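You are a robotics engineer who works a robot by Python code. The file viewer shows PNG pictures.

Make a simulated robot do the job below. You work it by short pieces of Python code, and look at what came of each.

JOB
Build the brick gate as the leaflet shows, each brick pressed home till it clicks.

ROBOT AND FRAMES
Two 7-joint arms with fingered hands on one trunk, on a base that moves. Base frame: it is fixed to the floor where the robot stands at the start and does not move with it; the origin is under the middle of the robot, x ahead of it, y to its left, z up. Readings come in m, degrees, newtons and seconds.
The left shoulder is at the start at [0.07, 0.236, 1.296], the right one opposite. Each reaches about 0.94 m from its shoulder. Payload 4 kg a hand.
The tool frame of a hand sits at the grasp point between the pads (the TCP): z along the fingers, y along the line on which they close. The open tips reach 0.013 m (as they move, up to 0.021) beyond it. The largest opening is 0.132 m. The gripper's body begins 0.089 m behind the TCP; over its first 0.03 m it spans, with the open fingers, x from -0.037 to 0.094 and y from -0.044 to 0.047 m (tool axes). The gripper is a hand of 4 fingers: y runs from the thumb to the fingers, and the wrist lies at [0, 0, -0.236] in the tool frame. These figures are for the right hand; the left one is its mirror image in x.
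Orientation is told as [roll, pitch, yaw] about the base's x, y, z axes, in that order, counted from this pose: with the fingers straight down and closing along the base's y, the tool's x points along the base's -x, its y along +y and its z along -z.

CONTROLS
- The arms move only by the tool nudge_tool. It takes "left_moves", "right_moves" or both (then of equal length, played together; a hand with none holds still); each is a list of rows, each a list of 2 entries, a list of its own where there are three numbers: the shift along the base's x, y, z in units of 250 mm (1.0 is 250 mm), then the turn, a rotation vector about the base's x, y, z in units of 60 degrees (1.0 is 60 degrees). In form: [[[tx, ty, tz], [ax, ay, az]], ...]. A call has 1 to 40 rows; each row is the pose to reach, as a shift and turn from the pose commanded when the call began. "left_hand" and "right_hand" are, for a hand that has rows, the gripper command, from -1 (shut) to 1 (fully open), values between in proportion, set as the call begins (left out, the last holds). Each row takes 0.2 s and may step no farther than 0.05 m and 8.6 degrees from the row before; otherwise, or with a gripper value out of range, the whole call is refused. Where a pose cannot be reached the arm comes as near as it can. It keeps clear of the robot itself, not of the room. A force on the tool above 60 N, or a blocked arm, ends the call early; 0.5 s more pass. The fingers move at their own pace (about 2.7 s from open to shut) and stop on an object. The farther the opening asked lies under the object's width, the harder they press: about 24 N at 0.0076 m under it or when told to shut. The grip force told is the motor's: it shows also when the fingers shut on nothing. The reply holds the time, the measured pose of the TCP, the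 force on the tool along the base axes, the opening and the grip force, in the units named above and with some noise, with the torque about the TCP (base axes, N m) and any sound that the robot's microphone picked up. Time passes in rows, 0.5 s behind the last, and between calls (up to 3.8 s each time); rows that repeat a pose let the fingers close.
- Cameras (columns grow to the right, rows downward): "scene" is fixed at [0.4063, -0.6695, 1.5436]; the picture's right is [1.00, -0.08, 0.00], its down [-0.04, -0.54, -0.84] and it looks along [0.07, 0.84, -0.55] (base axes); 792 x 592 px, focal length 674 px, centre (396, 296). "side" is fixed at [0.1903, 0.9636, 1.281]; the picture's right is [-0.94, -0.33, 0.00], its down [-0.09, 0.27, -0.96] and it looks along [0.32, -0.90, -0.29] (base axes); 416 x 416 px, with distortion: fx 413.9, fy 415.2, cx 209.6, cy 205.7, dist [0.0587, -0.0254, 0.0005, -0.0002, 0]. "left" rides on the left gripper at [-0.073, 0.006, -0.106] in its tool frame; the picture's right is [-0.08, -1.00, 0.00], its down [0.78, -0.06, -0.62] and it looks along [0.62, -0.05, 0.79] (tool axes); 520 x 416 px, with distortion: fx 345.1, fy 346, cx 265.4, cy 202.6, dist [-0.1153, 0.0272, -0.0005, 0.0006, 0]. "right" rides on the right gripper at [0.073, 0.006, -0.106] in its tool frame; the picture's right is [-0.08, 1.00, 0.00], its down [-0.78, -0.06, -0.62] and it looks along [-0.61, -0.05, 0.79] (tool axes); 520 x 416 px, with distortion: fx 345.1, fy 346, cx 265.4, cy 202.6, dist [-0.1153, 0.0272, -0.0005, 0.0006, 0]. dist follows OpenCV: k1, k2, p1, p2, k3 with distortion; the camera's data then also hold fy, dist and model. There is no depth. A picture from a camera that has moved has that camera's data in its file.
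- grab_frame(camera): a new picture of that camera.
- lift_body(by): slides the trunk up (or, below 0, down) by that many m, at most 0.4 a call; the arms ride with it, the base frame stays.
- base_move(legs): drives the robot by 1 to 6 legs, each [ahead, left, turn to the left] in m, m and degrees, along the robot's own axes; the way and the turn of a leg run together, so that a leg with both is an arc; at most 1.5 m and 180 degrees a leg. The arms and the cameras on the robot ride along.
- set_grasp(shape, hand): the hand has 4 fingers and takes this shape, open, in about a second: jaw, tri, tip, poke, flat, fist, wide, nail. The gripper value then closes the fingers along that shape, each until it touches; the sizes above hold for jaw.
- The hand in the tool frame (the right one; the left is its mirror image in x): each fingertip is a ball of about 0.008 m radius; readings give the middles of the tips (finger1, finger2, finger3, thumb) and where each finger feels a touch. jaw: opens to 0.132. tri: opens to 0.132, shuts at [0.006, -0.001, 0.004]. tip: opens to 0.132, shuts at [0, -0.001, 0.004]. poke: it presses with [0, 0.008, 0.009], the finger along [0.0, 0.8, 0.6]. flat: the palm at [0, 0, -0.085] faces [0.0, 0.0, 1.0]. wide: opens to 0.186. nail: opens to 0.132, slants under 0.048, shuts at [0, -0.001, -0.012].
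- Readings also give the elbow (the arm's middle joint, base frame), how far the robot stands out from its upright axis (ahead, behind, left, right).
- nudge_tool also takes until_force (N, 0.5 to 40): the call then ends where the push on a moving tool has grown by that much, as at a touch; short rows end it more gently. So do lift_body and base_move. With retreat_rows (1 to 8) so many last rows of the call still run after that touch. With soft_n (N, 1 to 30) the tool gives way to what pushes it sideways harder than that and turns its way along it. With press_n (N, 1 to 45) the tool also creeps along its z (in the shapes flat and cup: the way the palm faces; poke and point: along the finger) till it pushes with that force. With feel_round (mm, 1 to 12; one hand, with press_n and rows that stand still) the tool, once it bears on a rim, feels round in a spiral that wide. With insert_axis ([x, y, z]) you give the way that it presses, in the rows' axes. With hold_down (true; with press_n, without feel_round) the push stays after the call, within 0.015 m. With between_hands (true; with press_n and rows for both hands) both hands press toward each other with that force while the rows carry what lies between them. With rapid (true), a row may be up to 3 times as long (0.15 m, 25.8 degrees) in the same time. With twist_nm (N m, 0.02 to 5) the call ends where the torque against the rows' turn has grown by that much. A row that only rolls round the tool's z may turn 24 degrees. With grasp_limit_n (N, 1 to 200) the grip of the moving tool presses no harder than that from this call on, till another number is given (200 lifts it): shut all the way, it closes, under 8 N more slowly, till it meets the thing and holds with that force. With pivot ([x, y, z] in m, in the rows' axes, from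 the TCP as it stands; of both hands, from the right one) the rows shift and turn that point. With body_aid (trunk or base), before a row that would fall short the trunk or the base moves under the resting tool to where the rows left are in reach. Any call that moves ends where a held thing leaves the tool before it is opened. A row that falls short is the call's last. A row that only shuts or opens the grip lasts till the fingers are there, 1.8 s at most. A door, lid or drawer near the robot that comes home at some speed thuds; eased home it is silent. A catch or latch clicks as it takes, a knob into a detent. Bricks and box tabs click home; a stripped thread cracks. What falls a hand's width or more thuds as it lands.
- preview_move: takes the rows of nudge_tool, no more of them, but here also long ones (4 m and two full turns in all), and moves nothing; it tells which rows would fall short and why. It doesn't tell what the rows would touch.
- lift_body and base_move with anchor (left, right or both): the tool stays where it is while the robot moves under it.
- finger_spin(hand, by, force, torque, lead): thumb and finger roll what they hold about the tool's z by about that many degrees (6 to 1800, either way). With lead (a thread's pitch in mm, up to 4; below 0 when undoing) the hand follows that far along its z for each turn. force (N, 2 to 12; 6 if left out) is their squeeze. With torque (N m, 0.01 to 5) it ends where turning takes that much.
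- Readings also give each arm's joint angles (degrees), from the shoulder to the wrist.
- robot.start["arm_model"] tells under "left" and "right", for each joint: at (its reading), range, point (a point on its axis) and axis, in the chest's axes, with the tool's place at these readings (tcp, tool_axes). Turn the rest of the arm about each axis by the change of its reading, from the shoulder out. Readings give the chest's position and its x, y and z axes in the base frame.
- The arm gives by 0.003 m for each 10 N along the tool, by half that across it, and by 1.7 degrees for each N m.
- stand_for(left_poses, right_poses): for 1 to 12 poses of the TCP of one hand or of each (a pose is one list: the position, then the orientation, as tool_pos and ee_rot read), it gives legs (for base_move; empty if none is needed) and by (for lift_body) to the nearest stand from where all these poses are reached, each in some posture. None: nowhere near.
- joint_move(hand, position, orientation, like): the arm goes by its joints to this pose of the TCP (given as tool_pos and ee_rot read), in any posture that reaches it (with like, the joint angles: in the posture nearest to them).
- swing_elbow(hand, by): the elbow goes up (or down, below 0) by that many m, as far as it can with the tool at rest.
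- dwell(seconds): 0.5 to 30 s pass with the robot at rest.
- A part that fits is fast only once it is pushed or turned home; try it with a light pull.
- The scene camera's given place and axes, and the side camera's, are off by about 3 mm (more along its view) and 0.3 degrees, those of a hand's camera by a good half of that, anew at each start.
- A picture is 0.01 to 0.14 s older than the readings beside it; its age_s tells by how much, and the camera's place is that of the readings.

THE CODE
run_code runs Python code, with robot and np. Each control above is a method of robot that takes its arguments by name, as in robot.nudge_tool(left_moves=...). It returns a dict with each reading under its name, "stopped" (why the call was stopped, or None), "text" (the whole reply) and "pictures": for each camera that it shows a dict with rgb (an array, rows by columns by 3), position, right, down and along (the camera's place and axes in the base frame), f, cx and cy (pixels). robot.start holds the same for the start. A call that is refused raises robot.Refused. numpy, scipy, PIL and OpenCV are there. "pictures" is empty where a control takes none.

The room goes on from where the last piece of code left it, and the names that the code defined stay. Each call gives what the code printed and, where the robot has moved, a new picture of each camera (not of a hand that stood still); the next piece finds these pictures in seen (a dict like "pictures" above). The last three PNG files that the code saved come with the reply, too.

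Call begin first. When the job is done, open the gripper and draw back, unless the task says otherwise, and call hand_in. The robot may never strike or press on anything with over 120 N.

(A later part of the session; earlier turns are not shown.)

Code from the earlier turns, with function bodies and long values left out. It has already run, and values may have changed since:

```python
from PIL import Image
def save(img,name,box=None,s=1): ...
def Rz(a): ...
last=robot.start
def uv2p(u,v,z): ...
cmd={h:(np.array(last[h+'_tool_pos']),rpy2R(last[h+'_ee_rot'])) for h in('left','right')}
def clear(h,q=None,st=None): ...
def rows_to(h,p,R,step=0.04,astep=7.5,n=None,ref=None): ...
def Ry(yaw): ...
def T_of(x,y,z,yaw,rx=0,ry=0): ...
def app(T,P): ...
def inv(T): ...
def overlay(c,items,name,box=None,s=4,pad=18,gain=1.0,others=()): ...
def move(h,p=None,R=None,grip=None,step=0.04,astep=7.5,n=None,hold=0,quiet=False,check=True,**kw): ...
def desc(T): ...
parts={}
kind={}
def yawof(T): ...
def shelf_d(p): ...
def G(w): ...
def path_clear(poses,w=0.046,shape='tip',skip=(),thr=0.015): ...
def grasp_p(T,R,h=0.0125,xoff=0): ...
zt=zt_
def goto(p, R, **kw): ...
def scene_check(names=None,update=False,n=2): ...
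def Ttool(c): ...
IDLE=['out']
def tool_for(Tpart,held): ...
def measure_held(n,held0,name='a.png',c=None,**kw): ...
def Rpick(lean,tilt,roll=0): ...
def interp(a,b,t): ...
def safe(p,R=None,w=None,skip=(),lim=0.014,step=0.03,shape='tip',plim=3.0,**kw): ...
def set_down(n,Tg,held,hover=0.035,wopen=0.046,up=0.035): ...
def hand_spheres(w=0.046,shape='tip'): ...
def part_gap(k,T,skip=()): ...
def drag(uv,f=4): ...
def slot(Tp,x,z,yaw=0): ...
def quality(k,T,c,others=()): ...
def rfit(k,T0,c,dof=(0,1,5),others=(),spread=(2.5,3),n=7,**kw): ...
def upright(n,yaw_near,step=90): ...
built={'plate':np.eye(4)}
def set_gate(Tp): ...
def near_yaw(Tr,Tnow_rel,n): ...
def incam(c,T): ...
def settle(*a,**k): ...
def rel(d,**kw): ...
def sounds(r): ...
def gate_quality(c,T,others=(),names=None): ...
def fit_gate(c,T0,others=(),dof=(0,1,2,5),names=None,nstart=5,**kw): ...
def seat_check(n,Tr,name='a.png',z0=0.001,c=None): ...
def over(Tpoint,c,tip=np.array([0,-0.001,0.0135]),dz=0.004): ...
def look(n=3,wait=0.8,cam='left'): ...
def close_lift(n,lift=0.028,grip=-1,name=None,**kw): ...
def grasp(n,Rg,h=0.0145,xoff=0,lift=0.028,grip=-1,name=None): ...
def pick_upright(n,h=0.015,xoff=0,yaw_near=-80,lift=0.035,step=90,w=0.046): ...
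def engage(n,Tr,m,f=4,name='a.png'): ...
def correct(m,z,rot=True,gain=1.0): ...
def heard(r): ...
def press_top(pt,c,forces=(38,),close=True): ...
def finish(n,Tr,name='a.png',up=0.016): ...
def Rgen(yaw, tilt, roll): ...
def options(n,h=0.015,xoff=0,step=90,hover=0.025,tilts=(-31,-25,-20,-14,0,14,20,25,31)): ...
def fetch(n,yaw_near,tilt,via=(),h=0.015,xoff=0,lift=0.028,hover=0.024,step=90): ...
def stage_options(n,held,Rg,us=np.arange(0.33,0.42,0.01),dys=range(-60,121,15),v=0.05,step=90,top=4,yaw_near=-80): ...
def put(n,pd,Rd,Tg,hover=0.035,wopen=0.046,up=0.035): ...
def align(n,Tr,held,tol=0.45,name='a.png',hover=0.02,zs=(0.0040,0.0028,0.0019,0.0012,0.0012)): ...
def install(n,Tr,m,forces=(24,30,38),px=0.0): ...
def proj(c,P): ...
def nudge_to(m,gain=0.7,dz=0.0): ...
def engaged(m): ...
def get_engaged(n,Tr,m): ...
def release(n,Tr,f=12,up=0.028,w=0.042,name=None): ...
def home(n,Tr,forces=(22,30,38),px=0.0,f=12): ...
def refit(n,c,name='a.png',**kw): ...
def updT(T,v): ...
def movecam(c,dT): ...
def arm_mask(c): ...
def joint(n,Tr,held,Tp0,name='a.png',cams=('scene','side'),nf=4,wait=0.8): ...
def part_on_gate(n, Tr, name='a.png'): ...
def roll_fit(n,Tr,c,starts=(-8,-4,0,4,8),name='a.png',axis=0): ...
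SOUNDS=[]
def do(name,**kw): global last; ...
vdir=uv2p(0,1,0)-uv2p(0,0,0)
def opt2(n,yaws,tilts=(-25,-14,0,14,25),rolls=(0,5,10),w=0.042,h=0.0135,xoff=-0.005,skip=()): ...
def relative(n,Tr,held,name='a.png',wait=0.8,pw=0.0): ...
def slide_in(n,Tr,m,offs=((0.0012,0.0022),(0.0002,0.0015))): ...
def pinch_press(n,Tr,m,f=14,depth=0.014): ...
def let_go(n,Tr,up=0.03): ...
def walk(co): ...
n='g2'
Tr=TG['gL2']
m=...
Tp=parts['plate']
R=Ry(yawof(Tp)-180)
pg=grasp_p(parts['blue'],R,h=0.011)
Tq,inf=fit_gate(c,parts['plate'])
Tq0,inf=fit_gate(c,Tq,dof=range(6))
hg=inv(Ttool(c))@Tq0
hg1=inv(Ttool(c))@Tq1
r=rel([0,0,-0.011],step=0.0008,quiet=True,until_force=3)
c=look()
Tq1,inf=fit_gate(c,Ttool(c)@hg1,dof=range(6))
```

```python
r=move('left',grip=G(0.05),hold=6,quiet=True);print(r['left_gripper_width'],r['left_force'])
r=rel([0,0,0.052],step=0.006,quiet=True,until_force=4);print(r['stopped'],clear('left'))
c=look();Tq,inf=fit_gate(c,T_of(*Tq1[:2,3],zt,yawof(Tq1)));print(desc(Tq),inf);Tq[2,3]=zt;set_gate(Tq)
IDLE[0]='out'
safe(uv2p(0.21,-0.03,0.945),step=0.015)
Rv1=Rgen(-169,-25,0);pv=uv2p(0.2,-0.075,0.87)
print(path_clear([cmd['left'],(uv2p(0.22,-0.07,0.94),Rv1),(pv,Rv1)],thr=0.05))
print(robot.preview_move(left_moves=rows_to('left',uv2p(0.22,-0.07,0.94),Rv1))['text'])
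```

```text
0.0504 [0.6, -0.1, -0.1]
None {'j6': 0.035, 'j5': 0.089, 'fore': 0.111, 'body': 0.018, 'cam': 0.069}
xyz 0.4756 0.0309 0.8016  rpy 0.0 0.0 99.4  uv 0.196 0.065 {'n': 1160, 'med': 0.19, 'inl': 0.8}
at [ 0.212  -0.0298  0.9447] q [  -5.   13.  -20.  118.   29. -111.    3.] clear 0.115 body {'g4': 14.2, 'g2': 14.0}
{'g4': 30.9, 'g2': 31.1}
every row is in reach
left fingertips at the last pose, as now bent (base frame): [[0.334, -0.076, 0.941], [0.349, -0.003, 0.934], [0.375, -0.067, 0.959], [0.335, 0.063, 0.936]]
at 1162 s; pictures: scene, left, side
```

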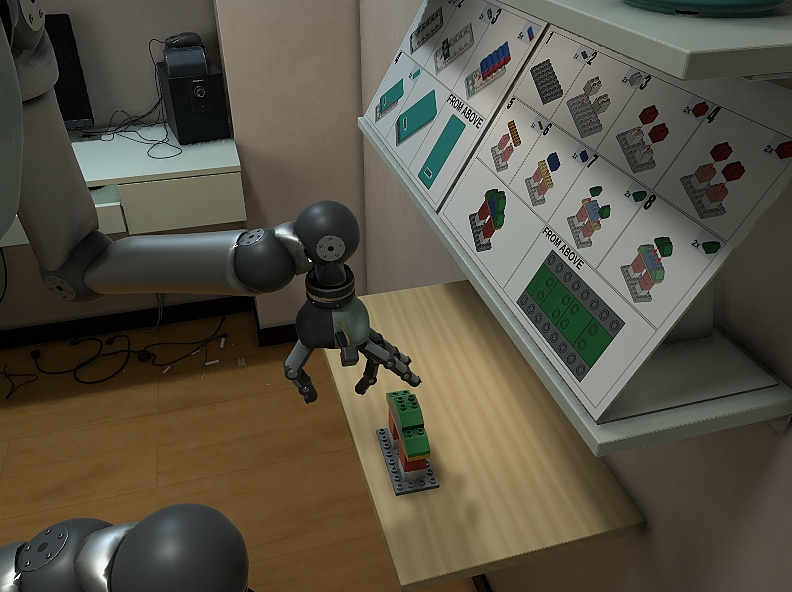

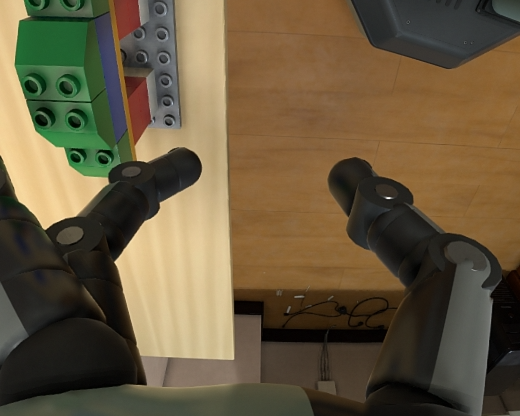

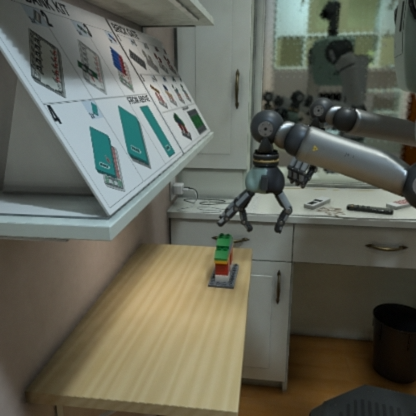

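```python
Rv1=Rgen(-169,-28,0)
safe(uv2p(0.22,-0.06,0.94),Rv1)
move('left',grip=1,hold=8,quiet=True)
safe(uv2p(0.20,-0.045,0.885),Rv1,step=0.015)
c=look(6);Tq,inf=fit_gate(c,parts['plate'],dof=range(6));print(desc(Tq),inf)
im=overlay(c,[(kind[k],Tq@built[k]) for k in built],'a.png',s=None,pad=20)
uv_=proj(c,app(Tq,np.array([[0.075,0.035,0],[-0.075,0.035,0],[0.07,0,0.115],[-0.07,0,0.115]])));bx=(int(uv_[:,0].min()),int(max(0,uv_[:,1].min()-8)),int(uv_[:,0].max()),int(uv_[:,1].max()+8))
Image.fromarray(c['rgb']).crop(bx).rotate(180).resize(((bx[2]-bx[0])*4,(bx[3]-bx[1])*4),Image.LANCZOS).save('b.png')
```

```text
at [ 0.2206 -0.0596  0.9401] q [  0.  53. -55. 132.  -1. -78. -11.] clear 0.203 body {}
at [ 0.1993 -0.0434  0.8849] q [ 12.  49. -70. 120.   5. -74.  -9.] clear 0.211 body {}
xyz 0.4739 0.0319 0.7998  rpy 0.8 0.1 99.5  uv 0.197 0.063 {'n': 2844, 'med': 0.24, 'inl': 0.71}
at 1171 s; pictures: scene, left, side, a.png, b.png
```

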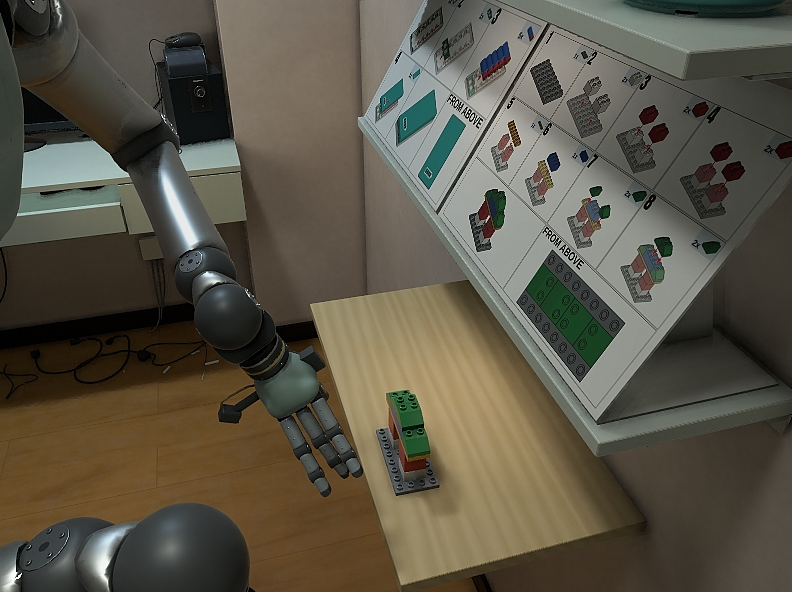

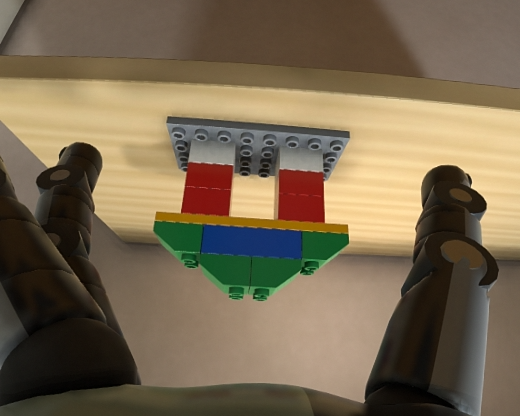

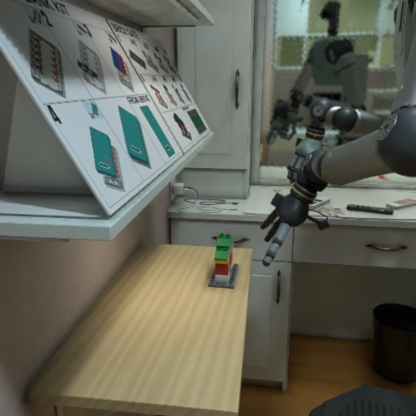

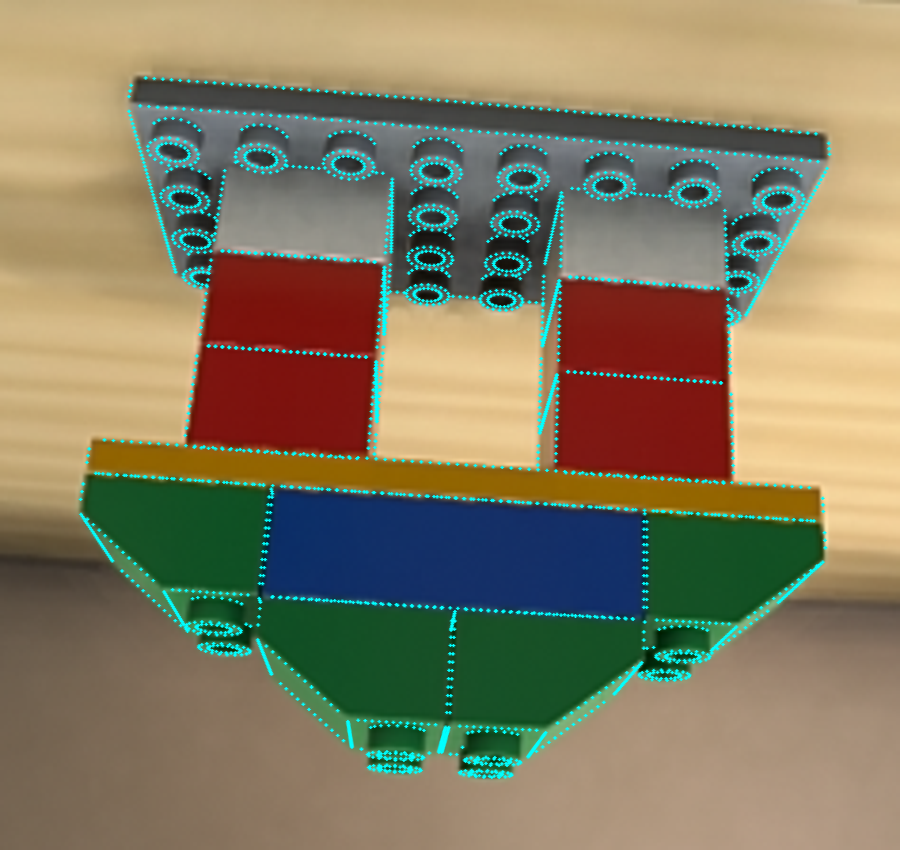

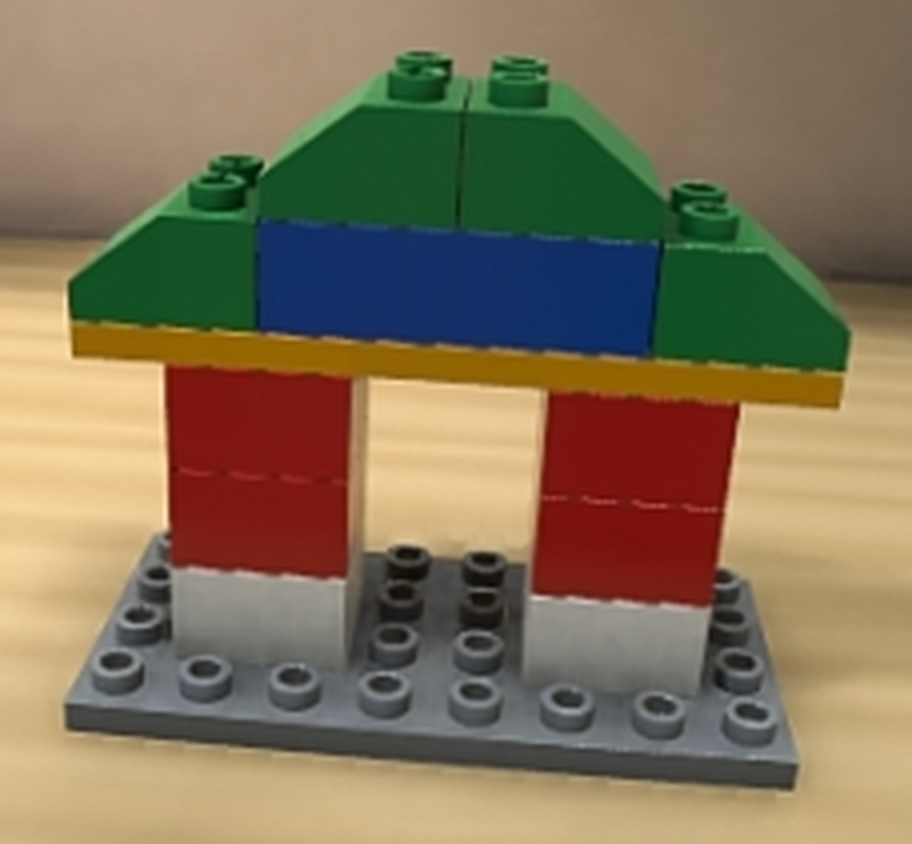

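```python
safe(uv2p(0.27,-0.10,0.96),Rgen(-150,-15,0),step=0.02)
cr=robot.grab_frame(camera='right')['pictures']['right'];save(cr['rgb'],'a.png',None,1.5)
print(last['right_tool_pos'],last['right_gripper_width'],last['left_gripper_width'],SOUNDS)
```

```text
at [ 0.2691 -0.0989  0.9591] q [-30.  18.  -9. 137.  -9. -93. -35.] clear 0.213 body {}
[0.3477, -0.4139, 0.9595] 0.0203 0.1319 [(872.6, 'nudge_tool', 'heard: click'), (948.8, 'nudge_tool', 'heard: click'), (1000.4, 'nudge_tool', 'heard: click'), (1049.6, 'nudge_tool', 'heard: click'), (1128.8, 'nudge_tool', 'heard: click')]
at 1173 s; pictures: scene, left, side, a.png
```

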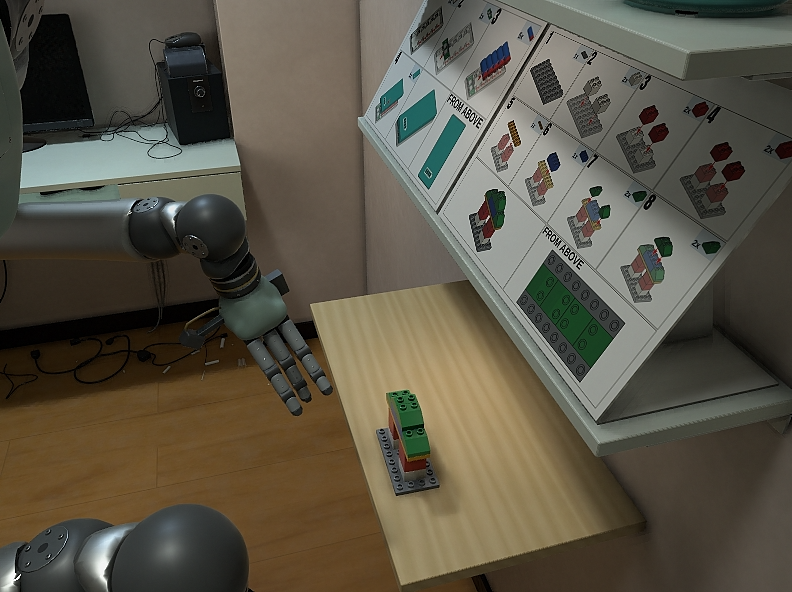

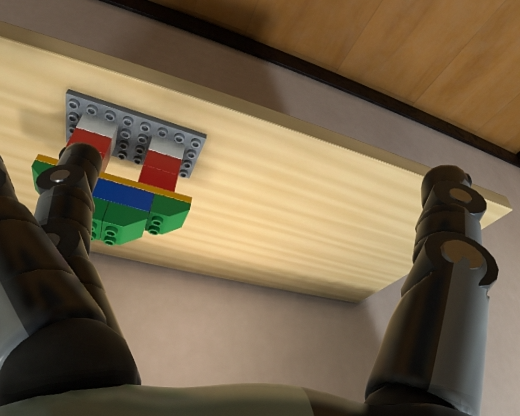

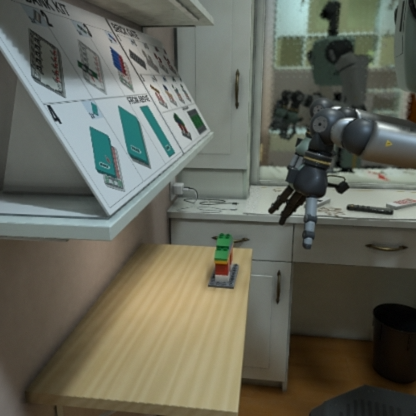

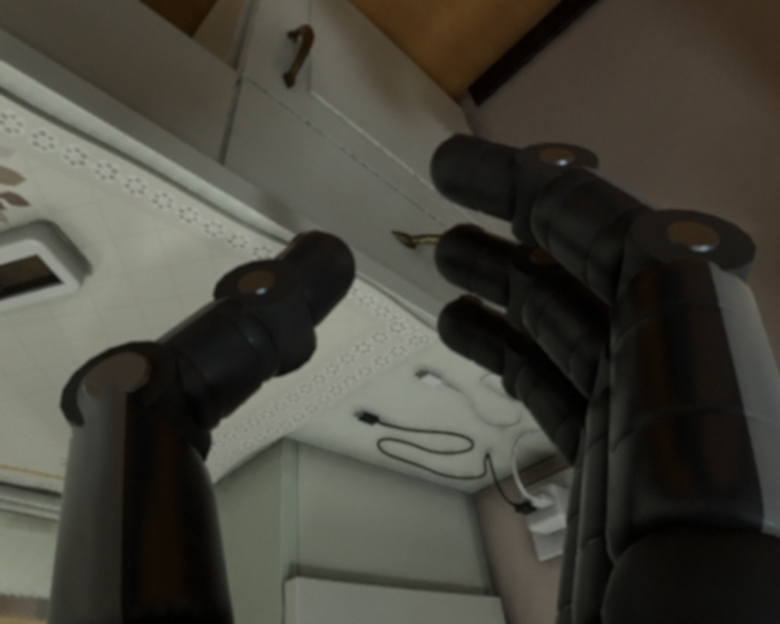

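```python
r=do('nudge_tool',right_moves=[[[0,0,0],[0,0,0]]]*10,right_hand=1.0);print(r['stopped'],r['right_gripper_width'],r['right_force'])
r=do('dwell',seconds=2);print(r['left_gripper_width'],r['right_gripper_width'],r['left_mean force'],r['right_mean force'])
s=look(6,0,'scene');Image.fromarray(s['rgb']).crop((350,370,470,510)).resize((840,980),Image.LANCZOS).save('a.png')
```

```text
None 0.1314 [0.6, 0.9, 0.2]
0.1319 0.1314 [0.14, 0.03, -0.13] [0.03, 0.05, -0.09]
at 1179 s; pictures: scene, right, side, a.png
```

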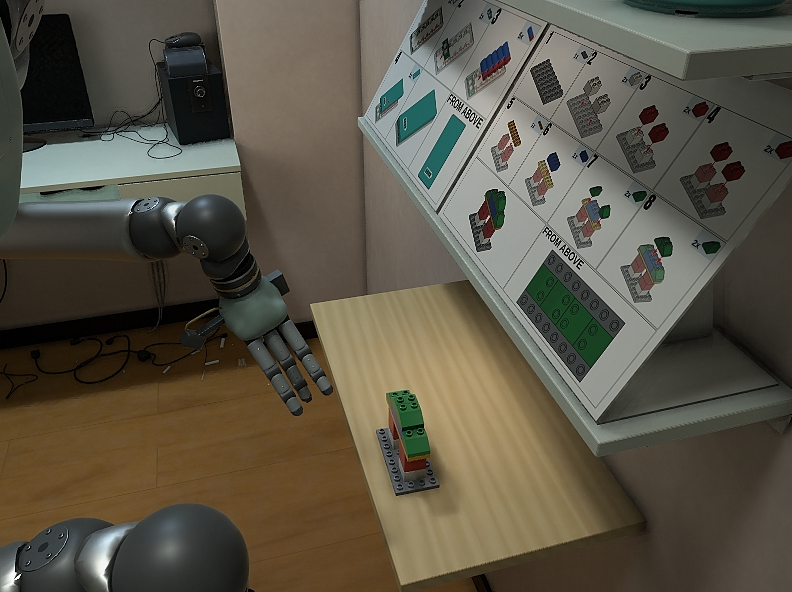

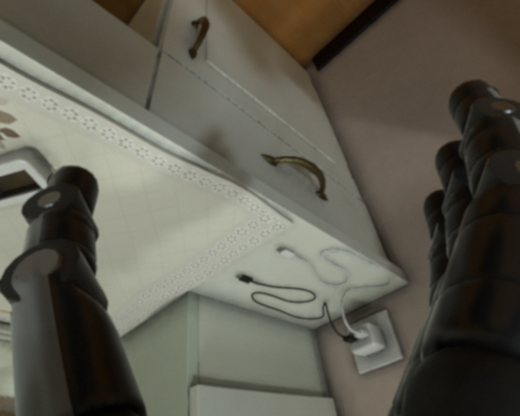

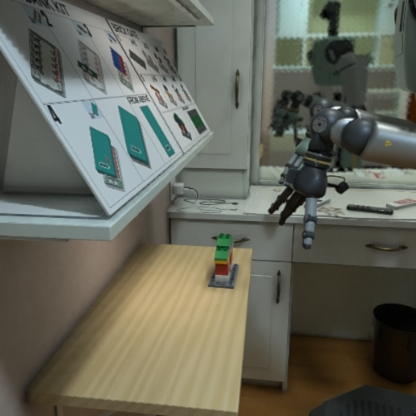

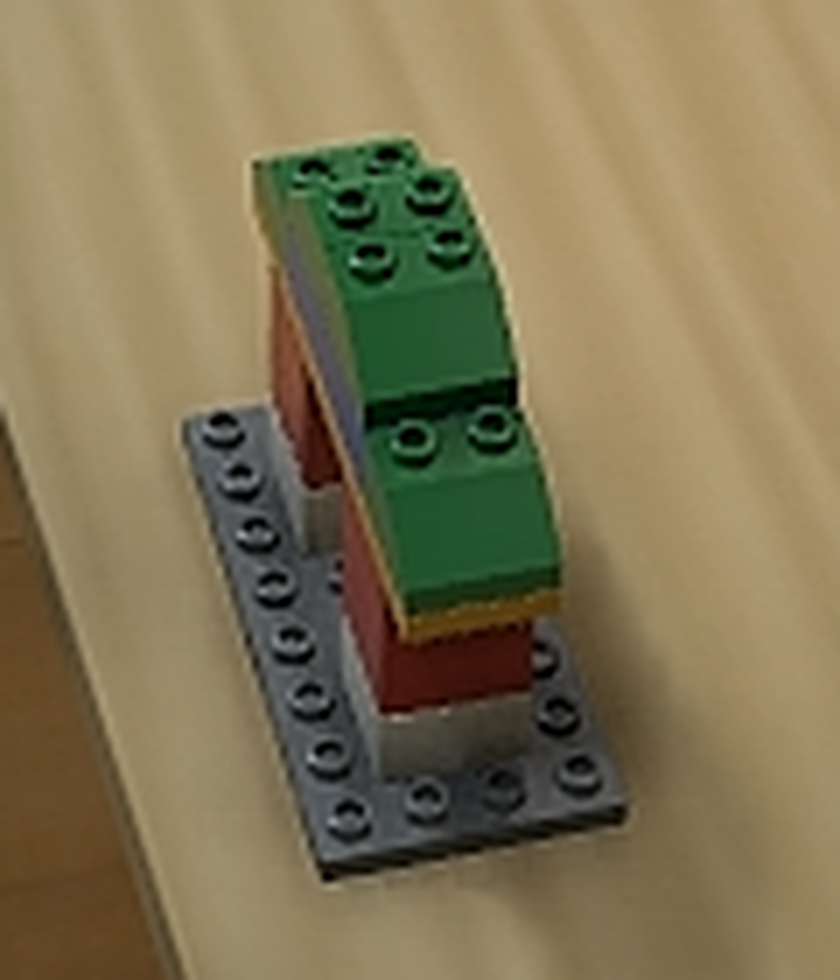

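Request:
hand_in()

```text
Handed in.
```

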